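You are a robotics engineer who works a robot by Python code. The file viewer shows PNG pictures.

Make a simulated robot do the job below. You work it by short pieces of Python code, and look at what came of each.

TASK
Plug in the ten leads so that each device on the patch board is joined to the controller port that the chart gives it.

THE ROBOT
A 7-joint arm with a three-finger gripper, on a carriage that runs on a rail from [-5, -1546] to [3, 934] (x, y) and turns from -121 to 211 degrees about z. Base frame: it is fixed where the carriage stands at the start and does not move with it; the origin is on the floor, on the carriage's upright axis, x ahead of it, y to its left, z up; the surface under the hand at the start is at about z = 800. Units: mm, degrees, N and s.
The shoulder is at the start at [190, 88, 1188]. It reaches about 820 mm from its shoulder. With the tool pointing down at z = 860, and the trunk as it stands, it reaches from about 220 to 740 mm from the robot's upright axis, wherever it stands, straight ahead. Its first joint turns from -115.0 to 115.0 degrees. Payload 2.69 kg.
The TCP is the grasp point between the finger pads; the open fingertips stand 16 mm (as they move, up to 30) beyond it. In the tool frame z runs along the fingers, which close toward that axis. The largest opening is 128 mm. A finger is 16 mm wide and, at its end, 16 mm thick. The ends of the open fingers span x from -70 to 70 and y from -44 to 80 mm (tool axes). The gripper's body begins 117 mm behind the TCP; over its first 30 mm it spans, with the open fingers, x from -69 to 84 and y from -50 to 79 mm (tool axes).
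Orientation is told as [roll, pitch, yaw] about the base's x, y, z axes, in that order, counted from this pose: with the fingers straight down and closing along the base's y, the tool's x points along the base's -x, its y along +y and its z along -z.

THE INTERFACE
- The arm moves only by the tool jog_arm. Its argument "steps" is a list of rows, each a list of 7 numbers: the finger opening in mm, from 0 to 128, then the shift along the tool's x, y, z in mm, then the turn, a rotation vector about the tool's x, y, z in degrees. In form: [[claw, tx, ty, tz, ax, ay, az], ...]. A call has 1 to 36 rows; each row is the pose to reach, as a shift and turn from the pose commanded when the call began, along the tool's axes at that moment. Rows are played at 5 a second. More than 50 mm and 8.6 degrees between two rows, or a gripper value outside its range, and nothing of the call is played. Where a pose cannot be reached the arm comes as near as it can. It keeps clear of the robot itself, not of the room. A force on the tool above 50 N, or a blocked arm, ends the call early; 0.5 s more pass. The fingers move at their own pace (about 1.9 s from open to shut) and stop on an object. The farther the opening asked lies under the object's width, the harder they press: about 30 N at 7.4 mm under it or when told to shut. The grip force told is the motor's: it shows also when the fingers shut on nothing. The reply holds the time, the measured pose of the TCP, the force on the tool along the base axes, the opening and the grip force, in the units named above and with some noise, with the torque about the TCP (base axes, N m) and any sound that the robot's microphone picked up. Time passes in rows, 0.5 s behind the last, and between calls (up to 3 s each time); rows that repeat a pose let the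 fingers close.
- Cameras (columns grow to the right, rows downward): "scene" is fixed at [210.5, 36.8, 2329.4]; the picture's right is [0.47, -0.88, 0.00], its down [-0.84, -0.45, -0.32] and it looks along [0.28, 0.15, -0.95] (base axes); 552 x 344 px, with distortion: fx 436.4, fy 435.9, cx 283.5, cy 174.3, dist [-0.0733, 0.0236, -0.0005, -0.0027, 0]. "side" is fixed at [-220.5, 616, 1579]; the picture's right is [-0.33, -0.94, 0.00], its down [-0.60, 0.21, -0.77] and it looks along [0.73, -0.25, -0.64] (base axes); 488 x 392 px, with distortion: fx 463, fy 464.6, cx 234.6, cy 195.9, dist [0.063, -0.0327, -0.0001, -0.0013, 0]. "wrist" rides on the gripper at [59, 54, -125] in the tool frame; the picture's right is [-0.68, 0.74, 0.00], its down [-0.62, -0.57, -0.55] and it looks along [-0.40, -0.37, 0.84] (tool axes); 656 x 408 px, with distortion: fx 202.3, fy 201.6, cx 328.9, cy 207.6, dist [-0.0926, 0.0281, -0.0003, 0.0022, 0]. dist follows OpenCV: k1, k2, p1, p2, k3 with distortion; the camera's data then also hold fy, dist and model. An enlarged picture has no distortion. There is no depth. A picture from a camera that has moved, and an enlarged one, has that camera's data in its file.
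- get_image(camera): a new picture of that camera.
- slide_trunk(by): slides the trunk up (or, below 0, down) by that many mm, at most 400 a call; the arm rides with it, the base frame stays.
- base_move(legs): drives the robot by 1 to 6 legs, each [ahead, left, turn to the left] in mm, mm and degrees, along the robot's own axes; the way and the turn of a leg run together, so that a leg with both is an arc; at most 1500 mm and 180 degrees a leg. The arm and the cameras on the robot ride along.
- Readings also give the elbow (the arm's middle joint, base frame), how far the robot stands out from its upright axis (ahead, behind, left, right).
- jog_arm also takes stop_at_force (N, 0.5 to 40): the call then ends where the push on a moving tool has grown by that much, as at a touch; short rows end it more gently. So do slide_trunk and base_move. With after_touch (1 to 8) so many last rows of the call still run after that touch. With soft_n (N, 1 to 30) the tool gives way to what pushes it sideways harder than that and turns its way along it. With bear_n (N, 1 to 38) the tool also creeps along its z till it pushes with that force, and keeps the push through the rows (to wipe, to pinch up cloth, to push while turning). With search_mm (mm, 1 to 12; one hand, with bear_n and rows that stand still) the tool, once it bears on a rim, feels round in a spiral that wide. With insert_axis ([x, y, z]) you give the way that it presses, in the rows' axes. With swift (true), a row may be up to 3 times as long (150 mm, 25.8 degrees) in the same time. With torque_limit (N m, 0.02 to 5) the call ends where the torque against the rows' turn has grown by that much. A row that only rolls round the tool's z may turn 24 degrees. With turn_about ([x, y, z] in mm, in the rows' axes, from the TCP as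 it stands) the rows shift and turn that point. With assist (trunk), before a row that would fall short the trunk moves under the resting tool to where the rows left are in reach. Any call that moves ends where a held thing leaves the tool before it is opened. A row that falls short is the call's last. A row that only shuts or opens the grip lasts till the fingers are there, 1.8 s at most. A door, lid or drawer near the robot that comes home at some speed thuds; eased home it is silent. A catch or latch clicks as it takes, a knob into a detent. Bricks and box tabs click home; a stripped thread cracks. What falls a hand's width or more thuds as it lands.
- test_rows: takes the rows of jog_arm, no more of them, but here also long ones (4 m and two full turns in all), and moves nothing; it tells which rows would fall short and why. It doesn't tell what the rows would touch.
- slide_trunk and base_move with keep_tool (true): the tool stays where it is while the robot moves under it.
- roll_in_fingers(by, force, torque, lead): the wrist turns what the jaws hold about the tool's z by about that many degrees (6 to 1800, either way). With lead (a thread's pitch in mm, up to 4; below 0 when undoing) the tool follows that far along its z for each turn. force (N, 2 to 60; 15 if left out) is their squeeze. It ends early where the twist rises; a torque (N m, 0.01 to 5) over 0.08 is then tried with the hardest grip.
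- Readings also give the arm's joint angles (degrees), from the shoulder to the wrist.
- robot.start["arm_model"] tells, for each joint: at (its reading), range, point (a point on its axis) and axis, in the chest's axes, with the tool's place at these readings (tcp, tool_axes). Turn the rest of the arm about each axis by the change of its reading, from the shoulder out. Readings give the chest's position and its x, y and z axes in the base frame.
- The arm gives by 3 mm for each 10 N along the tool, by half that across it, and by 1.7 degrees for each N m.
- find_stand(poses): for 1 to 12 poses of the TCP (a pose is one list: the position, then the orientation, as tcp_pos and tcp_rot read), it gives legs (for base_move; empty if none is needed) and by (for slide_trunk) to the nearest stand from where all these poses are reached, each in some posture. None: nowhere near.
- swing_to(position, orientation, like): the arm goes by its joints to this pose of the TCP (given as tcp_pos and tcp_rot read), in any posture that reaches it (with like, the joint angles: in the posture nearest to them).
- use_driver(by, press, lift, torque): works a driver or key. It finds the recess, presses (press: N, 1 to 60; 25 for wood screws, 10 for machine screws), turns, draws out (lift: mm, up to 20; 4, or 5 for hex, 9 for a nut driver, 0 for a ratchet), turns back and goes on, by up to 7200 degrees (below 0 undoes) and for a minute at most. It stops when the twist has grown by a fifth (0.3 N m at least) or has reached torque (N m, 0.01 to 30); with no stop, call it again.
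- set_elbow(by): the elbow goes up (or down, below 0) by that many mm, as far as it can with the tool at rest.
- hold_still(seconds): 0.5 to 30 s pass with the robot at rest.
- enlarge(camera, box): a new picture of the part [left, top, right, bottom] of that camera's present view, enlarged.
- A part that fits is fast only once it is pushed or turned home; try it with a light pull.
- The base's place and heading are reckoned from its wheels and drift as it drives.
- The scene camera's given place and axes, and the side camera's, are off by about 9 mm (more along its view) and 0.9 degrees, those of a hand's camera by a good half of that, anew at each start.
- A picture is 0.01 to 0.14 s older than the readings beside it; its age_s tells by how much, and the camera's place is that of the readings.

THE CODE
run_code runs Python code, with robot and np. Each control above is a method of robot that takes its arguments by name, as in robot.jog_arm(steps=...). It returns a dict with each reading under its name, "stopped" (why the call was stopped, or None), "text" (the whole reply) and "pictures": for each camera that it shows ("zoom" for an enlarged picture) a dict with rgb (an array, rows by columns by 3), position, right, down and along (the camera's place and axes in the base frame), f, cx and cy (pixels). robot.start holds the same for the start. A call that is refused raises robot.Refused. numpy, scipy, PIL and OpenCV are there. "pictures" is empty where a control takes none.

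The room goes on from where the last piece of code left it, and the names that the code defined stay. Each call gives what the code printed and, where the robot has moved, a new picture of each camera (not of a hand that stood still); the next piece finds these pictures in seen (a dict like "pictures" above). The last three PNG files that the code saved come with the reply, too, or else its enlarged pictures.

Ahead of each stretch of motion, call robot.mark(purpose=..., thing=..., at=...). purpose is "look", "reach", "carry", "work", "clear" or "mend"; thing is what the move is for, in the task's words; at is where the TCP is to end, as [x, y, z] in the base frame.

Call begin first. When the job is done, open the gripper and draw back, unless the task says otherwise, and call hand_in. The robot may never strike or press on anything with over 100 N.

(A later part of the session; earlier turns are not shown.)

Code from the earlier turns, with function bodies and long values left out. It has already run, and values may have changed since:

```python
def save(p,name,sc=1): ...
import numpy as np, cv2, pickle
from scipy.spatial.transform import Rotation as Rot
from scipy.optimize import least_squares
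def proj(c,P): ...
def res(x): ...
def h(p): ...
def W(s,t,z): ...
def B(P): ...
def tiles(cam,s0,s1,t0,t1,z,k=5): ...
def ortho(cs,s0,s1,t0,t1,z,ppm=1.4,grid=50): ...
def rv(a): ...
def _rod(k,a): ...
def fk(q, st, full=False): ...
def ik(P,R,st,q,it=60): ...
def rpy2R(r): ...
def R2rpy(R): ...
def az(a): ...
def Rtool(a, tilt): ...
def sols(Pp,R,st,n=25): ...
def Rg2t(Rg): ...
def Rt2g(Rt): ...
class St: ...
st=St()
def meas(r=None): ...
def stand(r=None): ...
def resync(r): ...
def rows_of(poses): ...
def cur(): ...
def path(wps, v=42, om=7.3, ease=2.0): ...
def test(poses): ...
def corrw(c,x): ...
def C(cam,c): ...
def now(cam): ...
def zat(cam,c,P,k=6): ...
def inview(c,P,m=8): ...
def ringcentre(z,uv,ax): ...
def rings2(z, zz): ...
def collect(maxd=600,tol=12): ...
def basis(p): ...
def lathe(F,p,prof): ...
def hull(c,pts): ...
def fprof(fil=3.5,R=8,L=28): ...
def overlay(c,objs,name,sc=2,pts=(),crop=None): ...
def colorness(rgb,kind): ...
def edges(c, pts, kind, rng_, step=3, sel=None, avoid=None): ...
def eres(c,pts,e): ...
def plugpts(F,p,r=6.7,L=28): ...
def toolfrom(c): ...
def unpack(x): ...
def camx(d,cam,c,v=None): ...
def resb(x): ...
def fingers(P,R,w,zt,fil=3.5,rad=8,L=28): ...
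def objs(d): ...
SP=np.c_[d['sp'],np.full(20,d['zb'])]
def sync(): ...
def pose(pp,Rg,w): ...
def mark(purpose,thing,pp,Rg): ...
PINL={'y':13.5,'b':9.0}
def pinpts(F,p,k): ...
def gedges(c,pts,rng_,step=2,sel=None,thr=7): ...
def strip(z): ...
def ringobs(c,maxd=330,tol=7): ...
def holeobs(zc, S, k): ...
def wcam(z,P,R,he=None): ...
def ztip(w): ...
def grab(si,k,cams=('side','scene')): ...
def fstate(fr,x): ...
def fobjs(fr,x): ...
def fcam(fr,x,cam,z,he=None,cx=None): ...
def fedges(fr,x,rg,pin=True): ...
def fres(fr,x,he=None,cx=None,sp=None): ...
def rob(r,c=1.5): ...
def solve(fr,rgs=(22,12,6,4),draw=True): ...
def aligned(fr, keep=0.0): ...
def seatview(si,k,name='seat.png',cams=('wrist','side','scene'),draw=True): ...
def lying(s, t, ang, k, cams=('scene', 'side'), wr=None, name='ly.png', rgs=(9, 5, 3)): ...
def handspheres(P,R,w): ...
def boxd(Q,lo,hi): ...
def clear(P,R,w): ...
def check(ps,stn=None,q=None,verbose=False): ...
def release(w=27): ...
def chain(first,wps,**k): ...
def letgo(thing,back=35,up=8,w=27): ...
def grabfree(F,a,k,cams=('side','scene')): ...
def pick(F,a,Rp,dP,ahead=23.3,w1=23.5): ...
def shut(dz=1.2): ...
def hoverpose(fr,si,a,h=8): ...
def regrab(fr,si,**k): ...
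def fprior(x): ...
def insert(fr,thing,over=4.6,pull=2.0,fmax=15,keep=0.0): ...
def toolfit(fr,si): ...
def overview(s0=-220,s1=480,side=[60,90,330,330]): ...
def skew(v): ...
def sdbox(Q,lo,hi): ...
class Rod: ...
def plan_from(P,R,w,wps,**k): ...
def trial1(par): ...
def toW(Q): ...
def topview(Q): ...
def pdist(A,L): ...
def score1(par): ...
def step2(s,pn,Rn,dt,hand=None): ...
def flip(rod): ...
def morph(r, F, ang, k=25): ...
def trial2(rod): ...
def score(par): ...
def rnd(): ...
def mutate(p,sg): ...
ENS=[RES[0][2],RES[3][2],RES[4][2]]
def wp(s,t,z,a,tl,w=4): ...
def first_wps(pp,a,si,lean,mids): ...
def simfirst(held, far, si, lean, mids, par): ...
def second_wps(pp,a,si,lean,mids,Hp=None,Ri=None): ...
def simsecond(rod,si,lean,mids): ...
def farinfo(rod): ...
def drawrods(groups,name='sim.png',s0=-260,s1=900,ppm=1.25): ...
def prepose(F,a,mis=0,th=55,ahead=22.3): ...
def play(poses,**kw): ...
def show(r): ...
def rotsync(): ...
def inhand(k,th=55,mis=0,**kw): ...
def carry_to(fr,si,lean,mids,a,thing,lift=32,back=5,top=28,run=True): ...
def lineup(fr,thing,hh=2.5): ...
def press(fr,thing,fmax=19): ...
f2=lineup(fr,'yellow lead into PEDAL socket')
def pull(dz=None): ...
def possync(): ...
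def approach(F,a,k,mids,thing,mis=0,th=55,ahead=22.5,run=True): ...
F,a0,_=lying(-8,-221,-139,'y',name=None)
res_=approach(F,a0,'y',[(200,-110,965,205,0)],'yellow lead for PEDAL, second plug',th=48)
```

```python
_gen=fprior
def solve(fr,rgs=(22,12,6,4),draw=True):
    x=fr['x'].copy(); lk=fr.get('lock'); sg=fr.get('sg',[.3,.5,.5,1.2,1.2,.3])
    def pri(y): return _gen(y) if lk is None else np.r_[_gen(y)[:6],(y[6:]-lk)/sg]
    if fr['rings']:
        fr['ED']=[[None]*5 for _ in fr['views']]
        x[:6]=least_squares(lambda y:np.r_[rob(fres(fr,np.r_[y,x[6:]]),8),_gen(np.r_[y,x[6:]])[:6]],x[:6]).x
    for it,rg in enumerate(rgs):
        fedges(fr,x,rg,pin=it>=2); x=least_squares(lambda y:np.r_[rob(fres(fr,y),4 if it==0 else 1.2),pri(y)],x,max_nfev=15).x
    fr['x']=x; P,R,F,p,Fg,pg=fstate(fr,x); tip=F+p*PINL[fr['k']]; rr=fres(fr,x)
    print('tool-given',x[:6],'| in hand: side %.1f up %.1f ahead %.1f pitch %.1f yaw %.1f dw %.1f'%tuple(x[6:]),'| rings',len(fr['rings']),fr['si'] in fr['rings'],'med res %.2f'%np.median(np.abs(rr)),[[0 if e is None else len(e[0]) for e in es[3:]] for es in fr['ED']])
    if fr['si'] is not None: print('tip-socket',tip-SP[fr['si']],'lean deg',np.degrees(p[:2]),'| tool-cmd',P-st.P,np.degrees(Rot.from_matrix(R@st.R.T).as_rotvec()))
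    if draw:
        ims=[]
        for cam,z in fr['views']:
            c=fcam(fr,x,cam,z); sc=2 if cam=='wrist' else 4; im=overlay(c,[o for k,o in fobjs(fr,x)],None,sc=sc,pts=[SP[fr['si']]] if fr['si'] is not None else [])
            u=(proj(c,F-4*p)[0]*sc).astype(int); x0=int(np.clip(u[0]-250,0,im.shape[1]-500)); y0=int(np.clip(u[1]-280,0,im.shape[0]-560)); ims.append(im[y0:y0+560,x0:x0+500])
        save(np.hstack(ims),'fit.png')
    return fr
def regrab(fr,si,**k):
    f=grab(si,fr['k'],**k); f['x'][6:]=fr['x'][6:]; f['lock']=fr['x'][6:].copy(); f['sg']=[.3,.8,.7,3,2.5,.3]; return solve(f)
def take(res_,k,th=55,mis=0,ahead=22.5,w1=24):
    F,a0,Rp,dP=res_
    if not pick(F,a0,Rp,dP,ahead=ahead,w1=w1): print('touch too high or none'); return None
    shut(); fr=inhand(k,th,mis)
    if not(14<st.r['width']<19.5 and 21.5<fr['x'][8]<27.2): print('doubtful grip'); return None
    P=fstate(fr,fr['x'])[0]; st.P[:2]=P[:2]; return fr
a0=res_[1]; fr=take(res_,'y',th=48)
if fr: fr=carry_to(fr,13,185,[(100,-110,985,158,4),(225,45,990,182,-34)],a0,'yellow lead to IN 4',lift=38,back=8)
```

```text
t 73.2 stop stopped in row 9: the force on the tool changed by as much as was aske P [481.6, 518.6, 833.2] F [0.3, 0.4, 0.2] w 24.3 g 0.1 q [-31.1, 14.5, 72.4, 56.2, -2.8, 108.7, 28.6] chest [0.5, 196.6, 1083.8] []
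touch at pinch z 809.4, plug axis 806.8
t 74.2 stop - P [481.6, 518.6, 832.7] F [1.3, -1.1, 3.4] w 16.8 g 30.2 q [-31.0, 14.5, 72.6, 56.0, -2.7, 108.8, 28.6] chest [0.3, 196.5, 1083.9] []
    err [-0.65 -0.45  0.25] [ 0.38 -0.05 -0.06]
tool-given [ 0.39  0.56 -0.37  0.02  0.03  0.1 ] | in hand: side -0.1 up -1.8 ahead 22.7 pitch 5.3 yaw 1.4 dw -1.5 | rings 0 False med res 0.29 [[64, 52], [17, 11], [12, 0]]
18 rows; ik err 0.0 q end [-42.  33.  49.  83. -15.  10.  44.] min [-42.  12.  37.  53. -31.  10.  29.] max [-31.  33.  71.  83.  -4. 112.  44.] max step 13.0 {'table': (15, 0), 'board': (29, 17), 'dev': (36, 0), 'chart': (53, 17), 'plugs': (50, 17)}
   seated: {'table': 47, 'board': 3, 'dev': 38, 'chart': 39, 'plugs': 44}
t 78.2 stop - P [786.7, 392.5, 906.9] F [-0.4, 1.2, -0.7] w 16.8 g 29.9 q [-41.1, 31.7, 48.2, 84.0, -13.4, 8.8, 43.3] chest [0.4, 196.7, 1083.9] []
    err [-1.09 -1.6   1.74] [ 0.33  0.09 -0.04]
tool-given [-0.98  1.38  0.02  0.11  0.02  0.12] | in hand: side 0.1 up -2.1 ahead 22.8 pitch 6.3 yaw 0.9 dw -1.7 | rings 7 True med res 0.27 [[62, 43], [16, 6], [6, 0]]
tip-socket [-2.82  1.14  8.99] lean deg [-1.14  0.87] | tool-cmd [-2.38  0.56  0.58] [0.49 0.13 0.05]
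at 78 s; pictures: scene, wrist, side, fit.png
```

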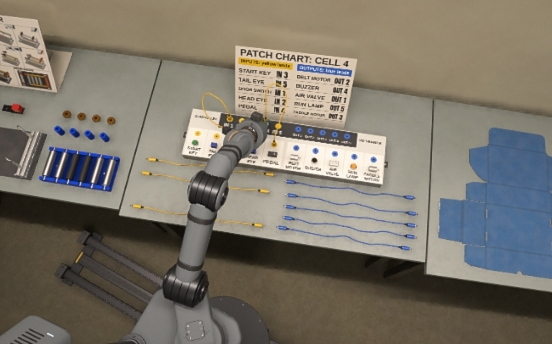

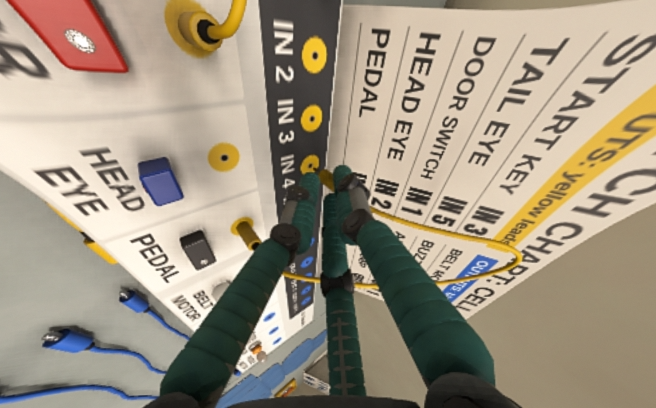

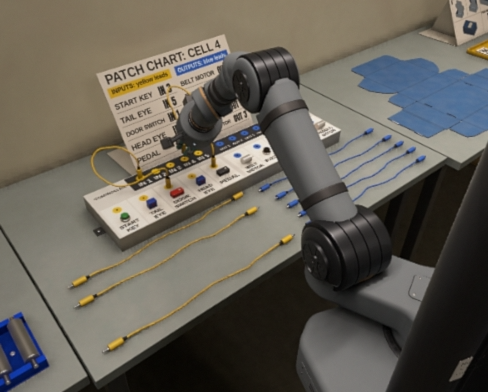

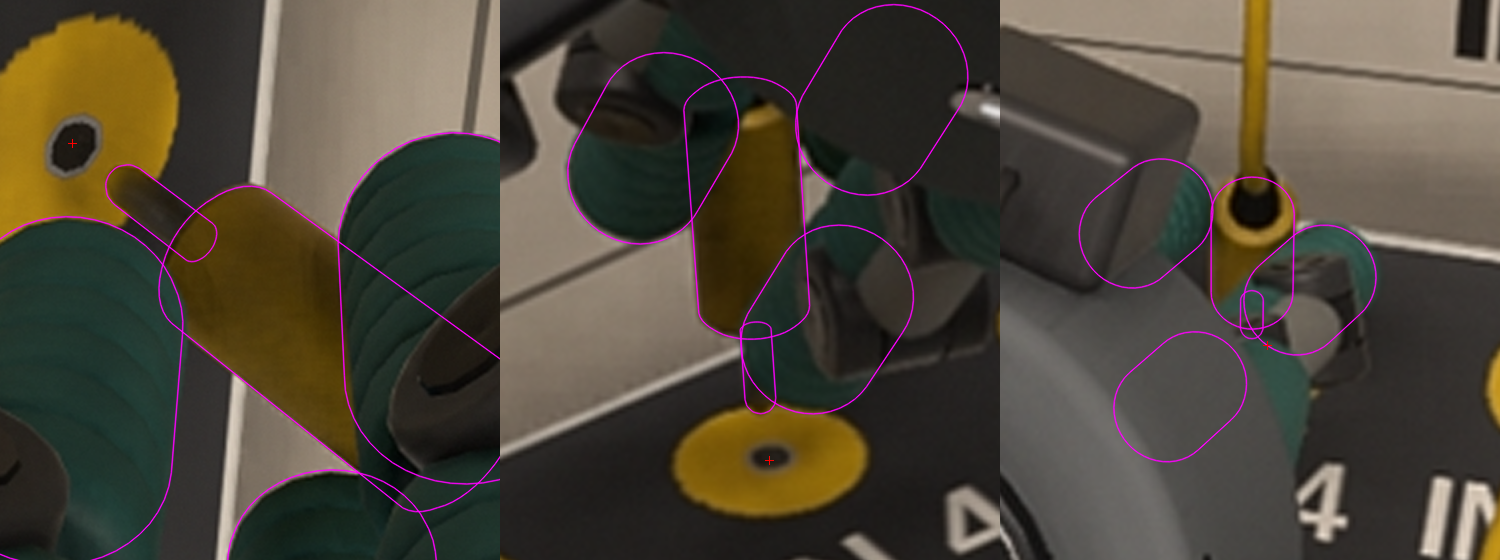

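```python
def plug_in(fr,thing,fmax=19):
    P,R,F,p,_,_=fstate(fr,fr['x']); off=(F+p*PINL[fr['k']]-SP[fr['si']])
    f2=lineup(fr,thing) if np.hypot(*off[:2])>0.9 else fr
    P,R,F,p,_,_=fstate(f2,f2['x']); off=(F+p*PINL[fr['k']]-SP[fr['si']])
    if np.hypot(*off[:2])>1.8 or off[2]<1: print('not lined up'); return f2,False
    ok=press(f2,thing,fmax)
    if ok: pull()
    toolfit(f2,f2['si']); return f2,ok
f2,ok=plug_in(fr,'yellow lead into IN 4')
```

```text
t 79.3 stop - P [789.0, 392.0, 898.6] F [0.8, -0.9, -0.4] w 16.8 g 29.3 q [-47.2, 39.1, 50.7, 81.9, -17.9, 7.0, 46.8] chest [0.4, 196.8, 1083.9] []
    err [-0.58 -1.74  0.4 ] [ 0.02 -0.27  0.05]
tool-given [-1.61  1.9   0.63  0.03 -0.03  0.11] | in hand: side 0.1 up -2.1 ahead 22.9 pitch 6.3 yaw 0.9 dw -1.8 | rings 6 True med res 0.23 [[43, 40], [13, 7], [5, 0]]
tip-socket [ 0.12 -0.15  2.57] lean deg [ 0.43 -0.33] | tool-cmd [-2.63  0.67  0.67] [ 0.13 -0.25  0.15]
t 82.2 stop stopped in row 12: the force on the tool changed by as much as was ask P [787.8, 392.2, 881.5] F [-2.1, -1.4, 3.9] w 16.8 g 29.5 q [-47.7, 40.0, 53.0, 81.7, -17.0, 4.2, 47.4] chest [0.1, 196.5, 1085.1] ['heard: snap']
    err [-2.05 -1.4  -0.59] [ 0.27 -0.72 -0.01]
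t 83.1 stop - P [788.0, 392.4, 881.9] F [1.0, -0.6, -1.8] w 16.8 g 30.0 q [-46.7, 38.6, 52.7, 81.5, -16.9, 5.9, 46.9] chest [2.0, 197.0, 1084.2] ['mean force: [1.49, -1.3, -1.43]']
    err [-1.85 -1.2  -4.73] [ 0.19  0.05 -0.15]
7 rings; tool-cmd [-2.68  0.49 -4.15] pinch over socket [-0.11 -0.23 22.31] depth if not slipped 14.1
at 83 s; pictures: scene, wrist, side, fit.png, a.png
```

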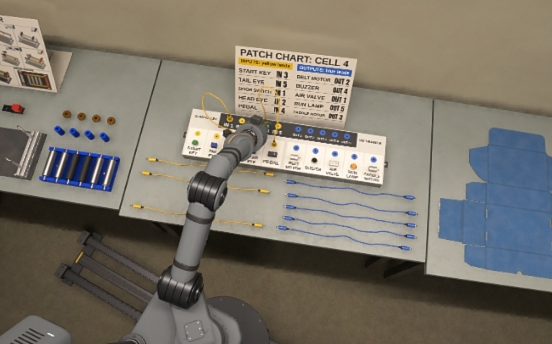

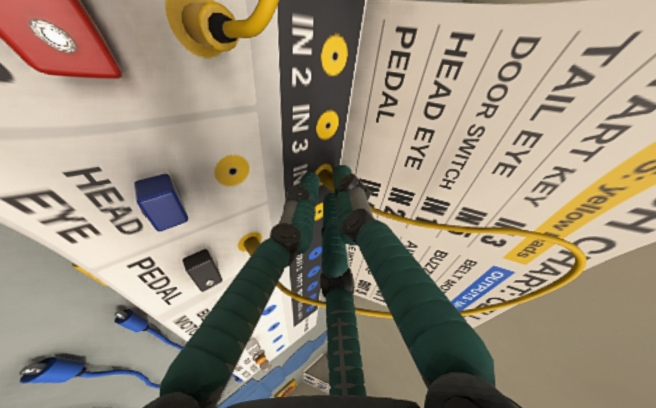

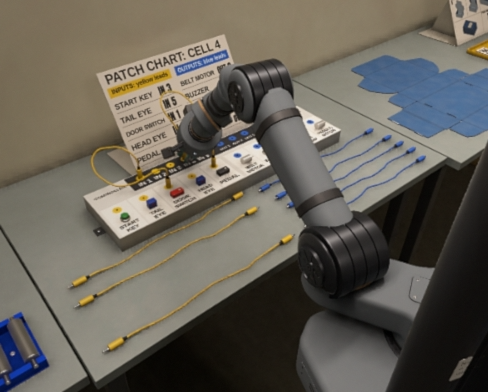

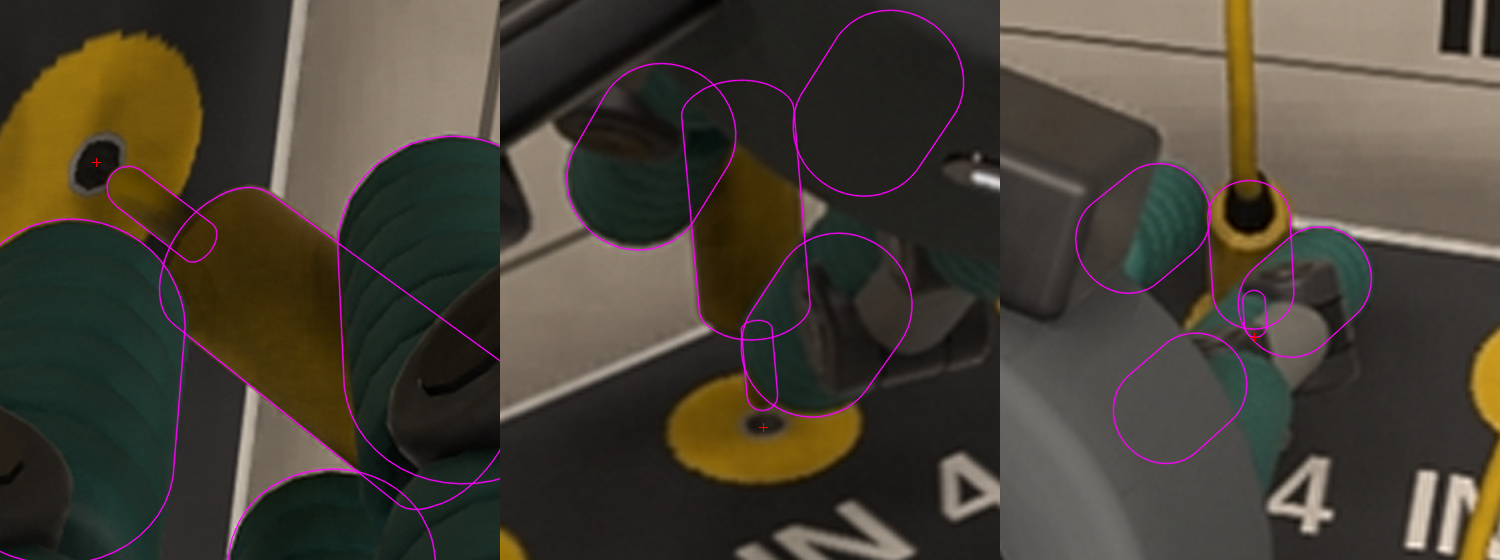

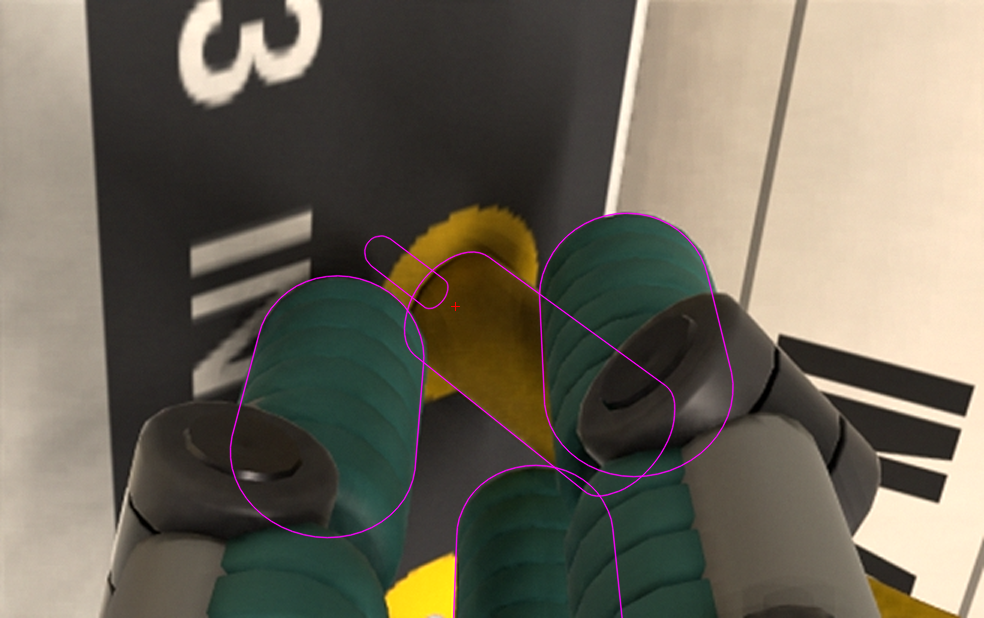

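```python
PLUGGED=[2,10,4,13]
def letgo(thing,back=40,up=10,w=28):
    pp,Rg=cur(); e=pp-back*Rg[:,2]+[0,0,up]; mark('clear',thing,e,Rg)
    r=play(chain([(st.P.copy(),st.R.copy(),21.5)],[(pp-8*Rg[:,2]+[0,0,3],Rg,24.6),(e,Rg,w)],v=25,ease=1)); possync(); return r
letgo('yellow lead in IN 4')
overview()
G_=[]
for nm,lean,m in [('low',262,[(255,-115,885,285,35),(225,-50,920,270,-8)]),('right',262,[(290,-180,875,289,38),(255,-70,915,272,-8)])]:
    A=[simfirst((253,-170),(-140,-170),3,lean,m,p) for p in ENS]; G_.append(A); print(nm,[farinfo(r) for r in A])
for nm,lean,m in [('a',222,[(10,-90,985,160,8),(135,45,990,212,-28)]),('d',180,[(10,-90,985,145,8),(135,45,990,175,-28)])]:
    G_.append([simsecond(r,11,lean,m) for r in G_[1]])
drawrods(G_,s0=-220,s1=450,ppm=1.3)
```

```text
t 84.6 stop - P [761.1, 389.9, 923.2] F [0.7, 0.3, 0.0] w 27.7 g 0.1 q [-47.4, 39.4, 43.2, 90.4, -15.6, 6.3, 45.3] chest [1.7, 197.2, 1084.2] []
    err [-2.65 -0.97 -3.62] [ 0.19  0.05 -0.05]
low ['front (-119,-160,806) heading -147 wrist x 683 y 494', 'front (-129,-170,807) heading -150 wrist x 662 y 490', 'front (-129,-176,808) heading -152 wrist x 651 y 481']
right ['front (-112,-171,806) heading -145 wrist x 683 y 494', 'front (-122,-179,807) heading -148 wrist x 662 y 488', 'front (-120,-184,809) heading -151 wrist x 648 y 472']
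at 85 s; pictures: scene, wrist, side, top.png, side.png, sim.png
```

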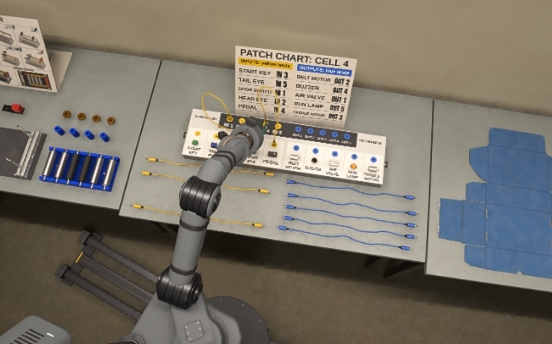

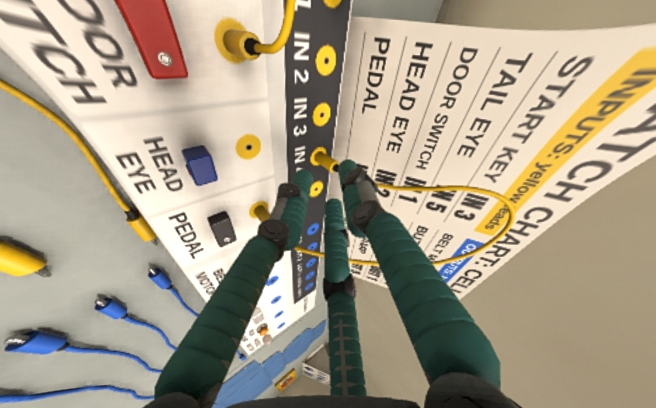

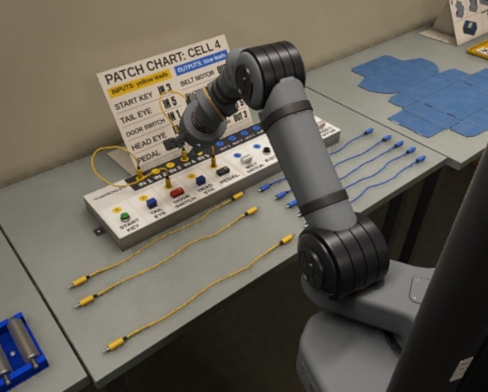

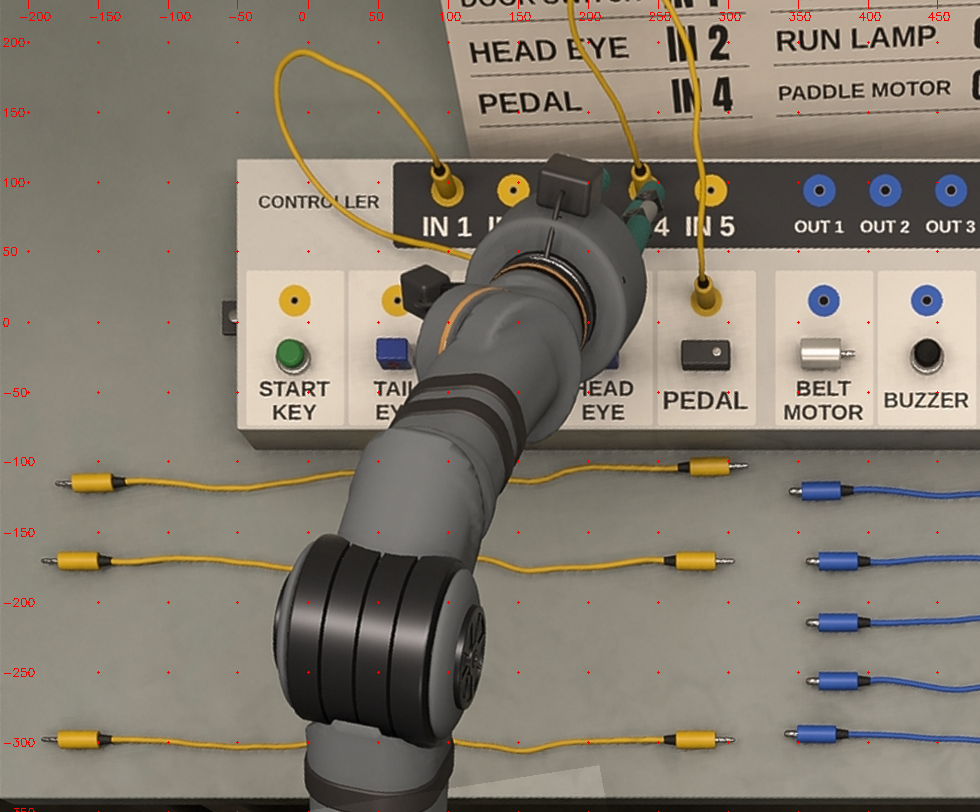

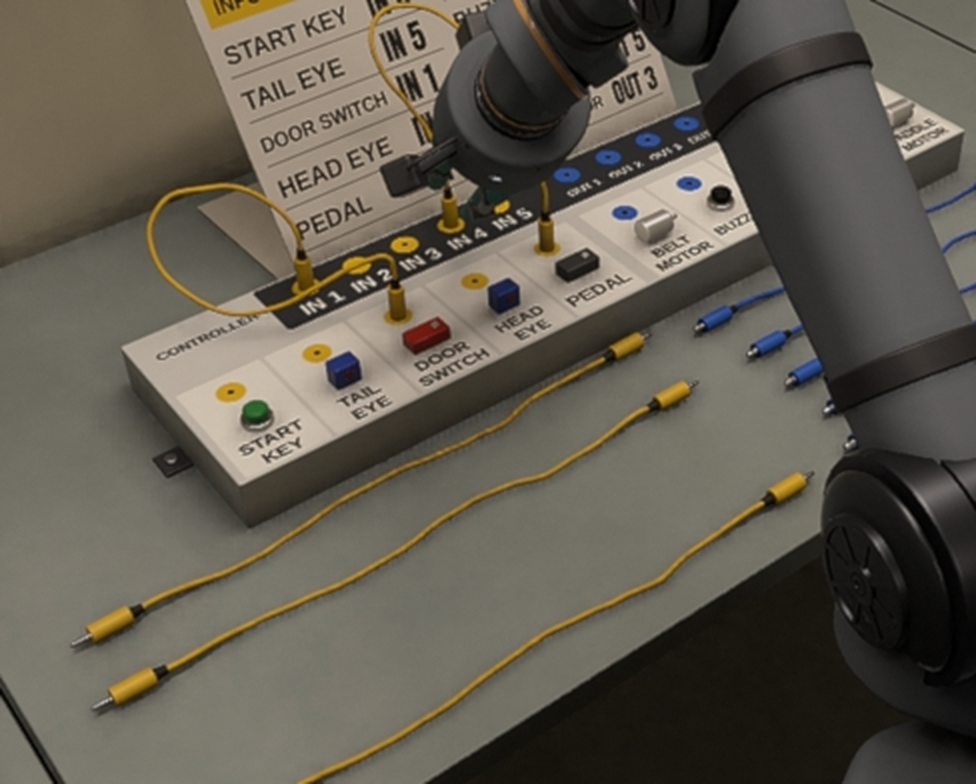

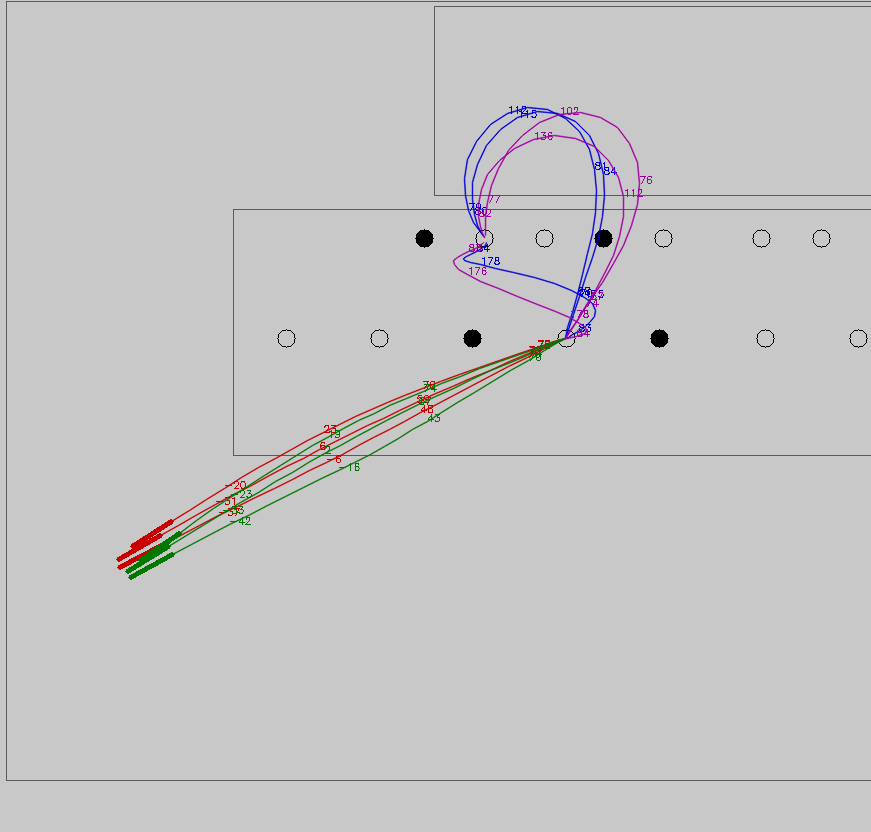

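```python
F,a0,_=lying(291,-170,0,'y',name=None)
res_=approach(F,a0,'y',[(215,-70,950,235,2)],'yellow lead for HEAD EYE, first plug')
```

```text
plug front [ 290.81 -170.47  807.01] heading -0.2 az 289.0 pitch 0.2 [63, 50]
22 rows; ik err 0.1 q end [-20. -24.  60.  91. -76.  84. -22.] min [-44. -24.  34.  48. -76.   8. -44.] max [-14.  35.  60.  95.  -9. 105.  43.] max step 12.0 {'table': (20, 21), 'board': (42, 0), 'dev': (41, 0), 'chart': (85, 0), 'plugs': (40, 0)}
   grasp ik 0.0 [-19. -24.  63.  91. -77.  81. -19.] {'table': 2, 'board': 45, 'dev': 76, 'chart': 198, 'plugs': 114}
t 89.4 stop - P [578.0, 323.3, 850.6] F [0.7, 0.0, 0.5] w 27.7 g 0.1 q [-21.9, -21.9, 60.0, 90.6, -76.0, 83.8, -22.4] chest [1.6, 197.0, 1084.3] []
    err [0.67 0.5  0.13] [ 0.12  0.04 -0.22]
plug [ 290.63 -170.49  806.99] moved [-0.08  0.16 -0.02] az 289.3 pitch -0.6 tool-cmd [0.19 2.28 0.64] [ 0.05  0.13 -0.29] [58, 25, 36] [113, 66, 43]
at 89 s; pictures: scene, wrist, side, free.png
```

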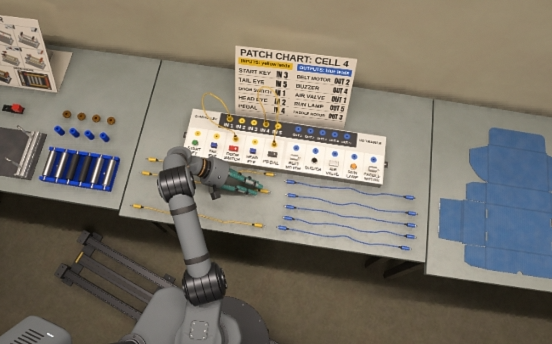

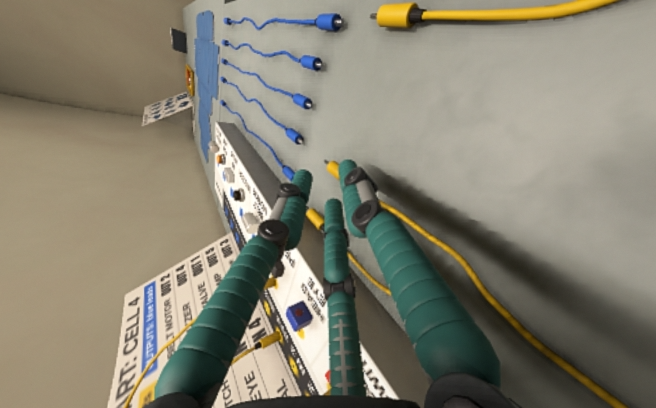

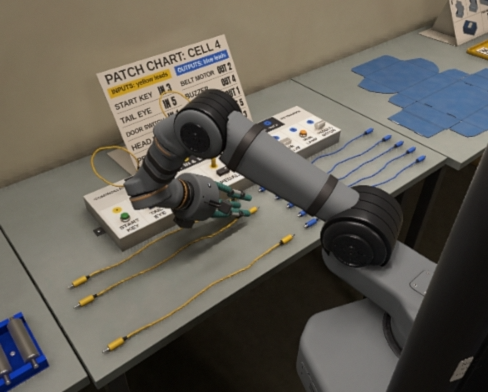

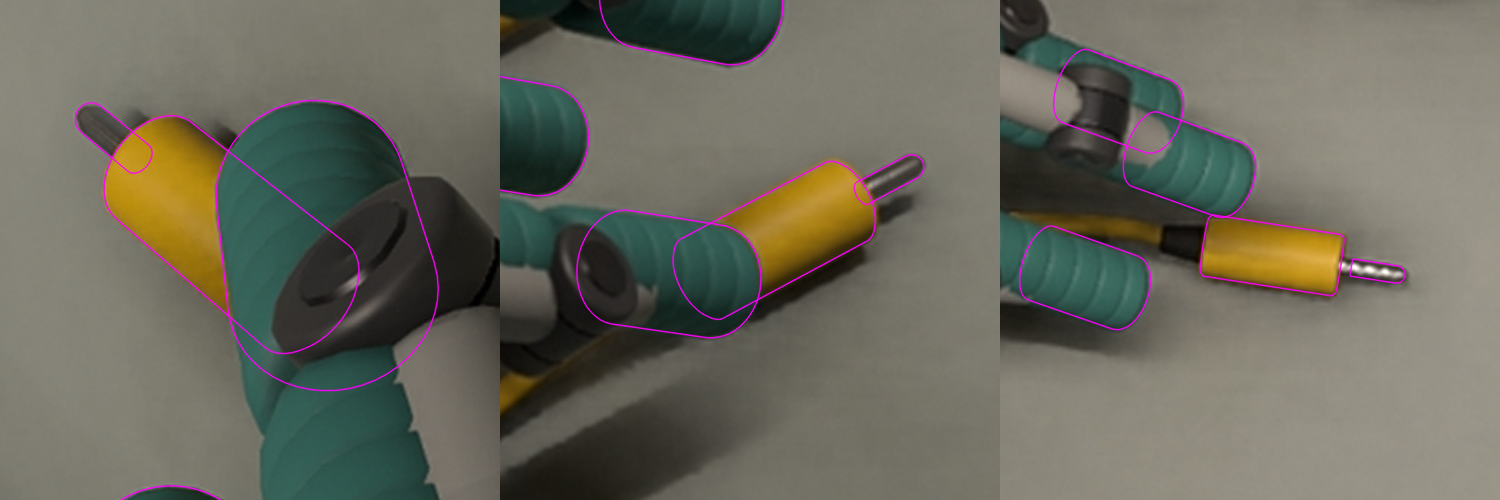

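```python
a0=res_[1]; fr=take(res_,'y',th=55,ahead=22.8)
if fr: fr=carry_to(fr,3,254,[(280,-170,878,287,36),(240,-65,918,268,-10)],a0,'yellow lead to HEAD EYE socket')
```

```text
t 91.8 stop stopped in row 8: the force on the tool changed by as much as was aske P [581.2, 307.2, 830.9] F [0.0, 0.6, 1.2] w 24.1 g 0.1 q [-20.1, -22.2, 62.4, 91.5, -76.9, 80.6, -18.8] chest [1.7, 197.2, 1084.2] []
touch at pinch z 809.0, plug axis 807.0
t 92.8 stop - P [582.0, 305.7, 831.1] F [0.8, -1.1, 0.2] w 16.6 g 29.2 q [-20.0, -22.2, 62.6, 91.5, -77.0, 80.4, -18.6] chest [1.7, 197.2, 1084.2] []
    err [ 0.14 -3.58  1.07] [ 0.12  0.04 -0.22]
tool-given [-0.14  2.42 -0.49 -0.07  0.18  0.06] | in hand: side -0.4 up -1.0 ahead 22.7 pitch -1.0 yaw 1.5 dw -1.2 | rings 0 False med res 0.19 [[66, 43], [23, 21], [20, 0]]
17 rows; ik err 0.0 q end [  1.  -5.  53.  67.  22.  65. -80.] min [-20. -22.  36.  58. -76.  65. -80.] max [  1.  -5.  60.  99.  22.  83. -20.] max step 10.0 {'table': (14, 0), 'board': (31, 16), 'dev': (16, 16), 'chart': (110, 16), 'plugs': (33, 16)}
   seated: {'table': 50, 'board': 5, 'dev': 5, 'chart': 95, 'plugs': 26}
t 96.5 stop - P [724.4, 373.7, 905.3] F [0.1, 0.6, -0.7] w 16.6 g 30.0 q [2.0, -5.7, 53.7, 66.6, 22.4, 65.4, -79.7] chest [1.7, 197.3, 1084.2] []
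    err [-1.25 -2.84 -2.4 ] [0.03 0.23 0.01]
tool-given [-0.1   1.42  0.86 -0.13  0.13  0.06] | in hand: side -0.3 up -1.3 ahead 22.9 pitch -0.2 yaw 1.7 dw -1.0 | rings 7 True med res 0.27 [[65, 39], [27, 22], [5, 0]]
tip-socket [-1.86 -1.19  7.55] lean deg [-0.44 -0.9 ] | tool-cmd [-1.56 -0.99 -0.75] [-0.04  0.39  0.07]
at 97 s; pictures: scene, wrist, side, fit.png
```

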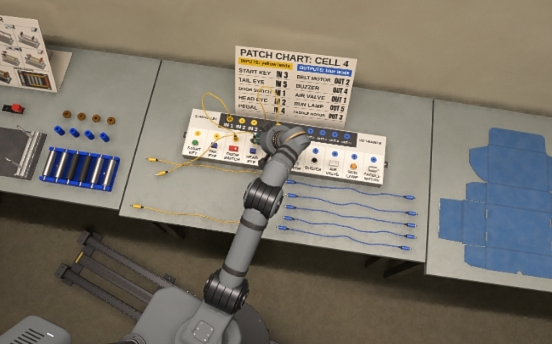

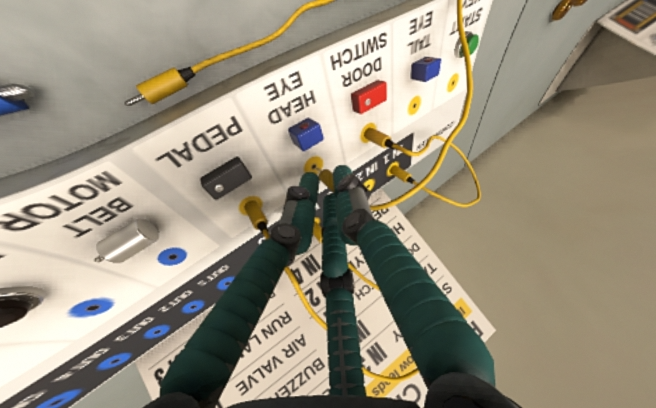

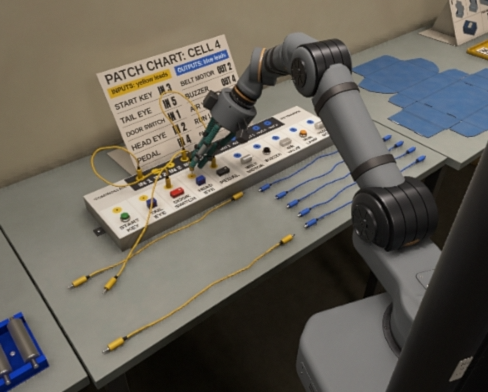

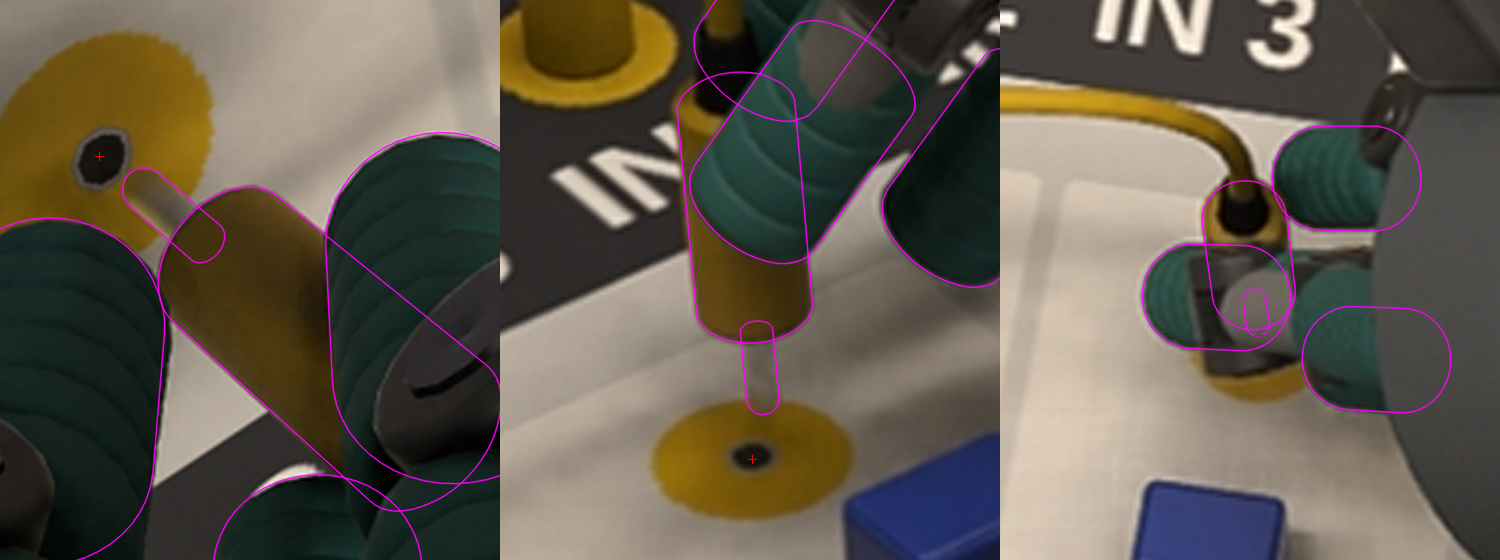

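```python
def finish(fr,thing,s0=-220,s1=480,side=[60,90,330,330],**k):
    f2,ok=plug_in(fr,thing,**k)
    if ok and st.r['force'][2]<0.8:
        PLUGGED.append(f2['si']); letgo(thing); overview(s0,s1,side)
    return f2,ok
f2,ok=finish(fr,'yellow lead into HEAD EYE socket')
```

```text
t 97.2 stop - P [725.6, 374.3, 904.1] F [0.6, -0.1, 0.6] w 16.6 g 29.3 q [2.3, -5.8, 54.1, 67.6, 24.7, 64.0, -81.5] chest [1.7, 197.2, 1084.2] []
    err [-1.49 -2.59  1.84] [-0.11 -0.    0.01]
tool-given [-0.31  1.09 -0.96 -0.1   0.19  0.05] | in hand: side -0.2 up -1.6 ahead 23.1 pitch 0.2 yaw 1.5 dw -1.0 | rings 7 True med res 0.20 [[52, 39], [29, 17], [5, 0]]
tip-socket [ 0.3  -0.15  3.65] lean deg [-0.06 -0.39] | tool-cmd [-1.53 -1.06  0.59] [-0.08  0.19  0.09]
t 99.9 stop stopped in row 11: the force on the tool changed by as much as was ask P [725.4, 374.4, 885.1] F [-2.3, -0.8, 4.9] w 16.6 g 29.1 q [3.0, -6.0, 56.2, 69.1, 29.0, 61.4, -85.1] chest [-0.7, 196.7, 1084.3] ['heard: snap']
    err [-1.33 -2.27  0.23] [ 0.92 -0.35  0.1 ]
t 100.8 stop - P [725.7, 375.6, 884.8] F [-1.2, -0.1, -7.6] w 16.6 g 30.2 q [2.6, -6.0, 55.8, 68.8, 27.3, 61.6, -83.5] chest [2.3, 196.0, 1083.2] ['mean force: [-0.14, 0.1, -5.91]']
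    err [-1.03 -1.07 -5.16] [-0.06 -0.22  0.  ]
6 rings; tool-cmd [-1.3  -0.7  -4.78] pinch over socket [ 0.29  0.36 22.71] depth if not slipped 13.8
t 103.1 stop - P [720.1, 353.0, 932.5] F [-0.4, -0.8, -0.3] w 27.6 g 0.1 q [4.5, -5.8, 50.1, 69.0, 22.6, 68.1, -82.6] chest [1.2, 196.5, 1084.9] []
    err [-1.02 -1.21 -0.08] [ 0.15 -0.06 -0.05]
at 103 s; pictures: scene, wrist, side, a.png, top.png, side.png
```

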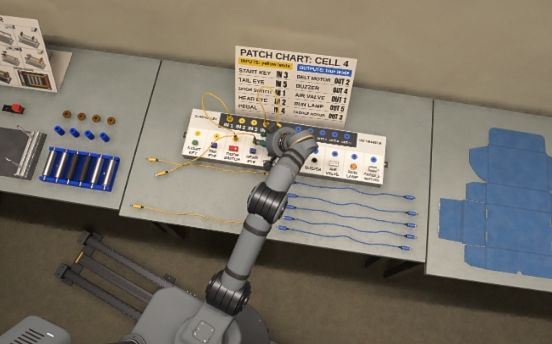

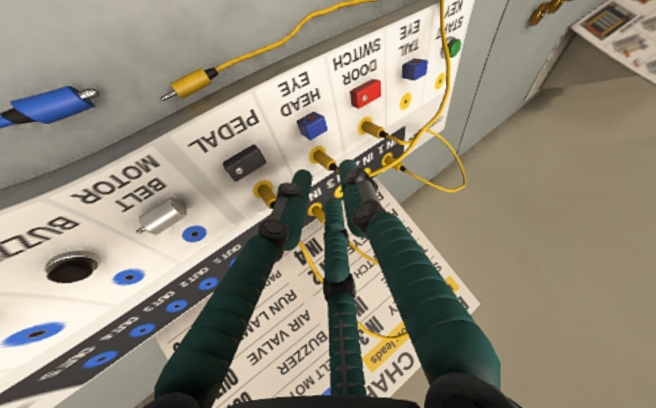

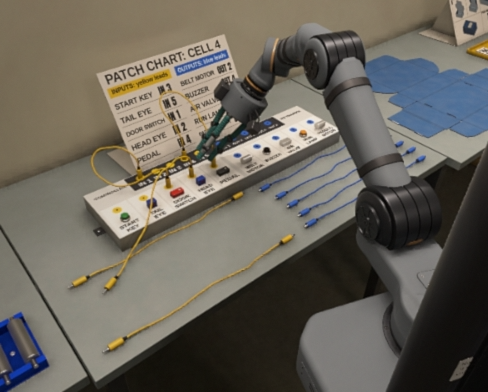

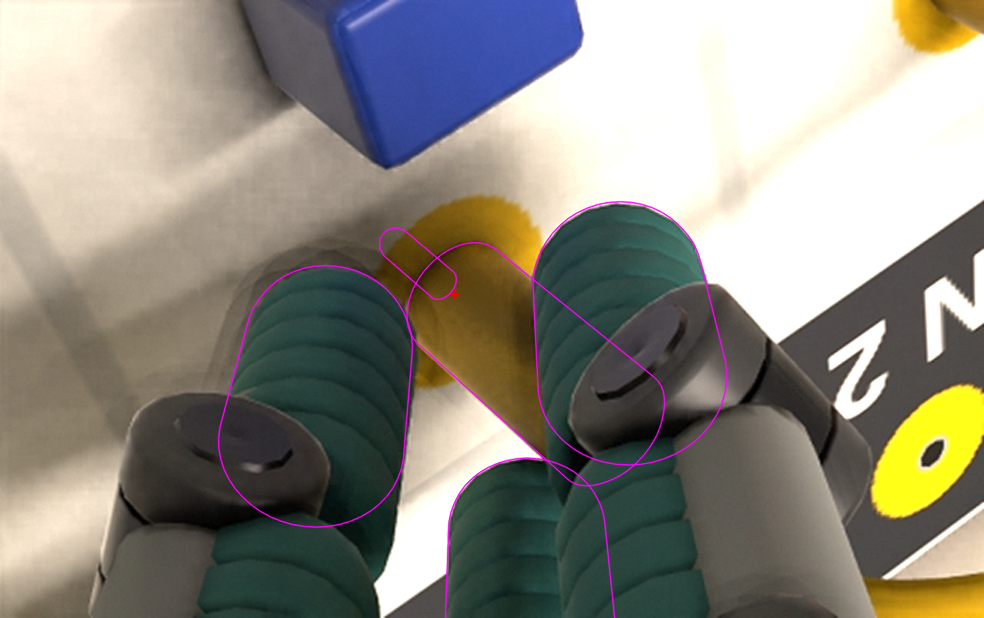

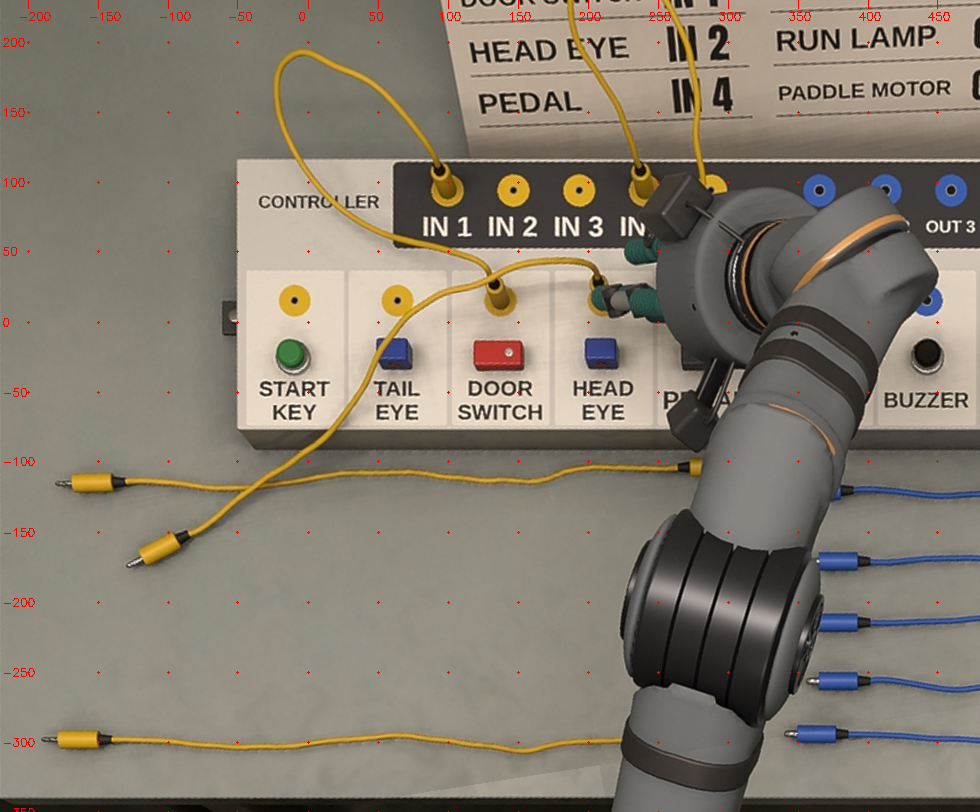

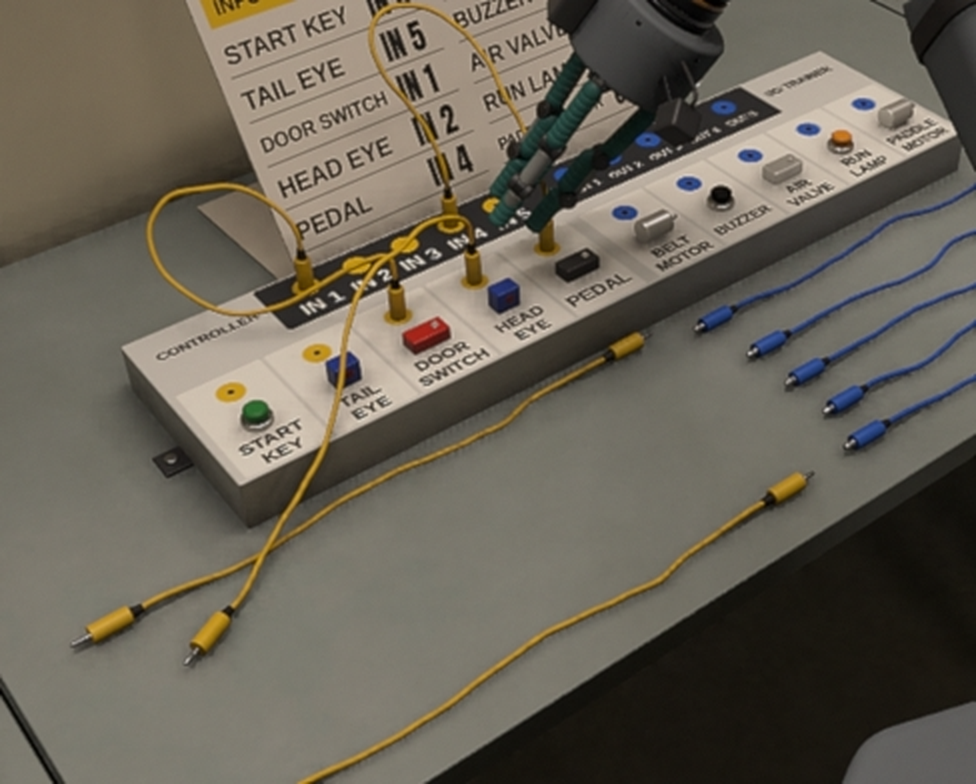

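```python
def pull():
    fz=st.r['force'][2]; P0=st.P.copy()
    r=play([(P0+[0,0,z],st.R,4) for z in(2,3.5,4.7,5.8,6.8,7.8,8.8)],stop_at_force=float(np.clip(fz,0,6)+3.0)); st.held=r['stopped'] is not None; return r
def finish(fr,thing,s0=-220,s1=480,side=[60,90,330,330],**k):
    st.held=False; f2,ok=plug_in(fr,thing,**k); print('snap',ok,'held',st.held)
    if ok and st.held:
        PLUGGED.append(f2['si']); letgo(thing); overview(s0,s1,side)
    return f2,ok
F,a0,_=lying(-118,-169,-153,'y',name=None)
res_=approach(F,a0,'y',[(110,-110,970,195,0)],'yellow lead for HEAD EYE, second plug',th=52)
```

```text
plug front [-118.5  -168.06  806.56] heading -152.7 az 136.5 pitch -0.9 [62, 67]
23 rows; ik err 0.1 q end [-40.  20.  79.  40.   9. 111.  46.] min [-40.  -6.  28.  30. -27.  59. -80.] max [  4.  20.  79.  87.  22. 128.  48.] max step 12.0 {'table': (21, 22), 'board': (14, 22), 'dev': (28, 22), 'chart': (130, 0), 'plugs': (38, 0)}
   grasp ik 0.0 [-42.  22.  81.  41.  11. 107.  46.] {'table': 2, 'board': 8, 'dev': 9, 'chart': 149, 'plugs': 72}
t 108.2 stop - P [501.3, 618.8, 850.9] F [-0.4, -0.4, 0.4] w 27.6 g 0.1 q [-36.4, 15.9, 78.3, 41.9, 10.2, 109.0, 45.9] chest [1.0, 196.6, 1085.0] []
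    err [ 0.1  -3.32 -1.21] [0.25 0.22 0.02]
plug [-119.75 -168.23  806.96] moved [-0.57  1.12  0.4 ] az 135.1 pitch -0.6 tool-cmd [ 0.82 -2.73 -1.21] [ 0.18  0.15 -0.08] [64, 40, 38] [109, 92, 36]
at 108 s; pictures: scene, wrist, side, free.png
```

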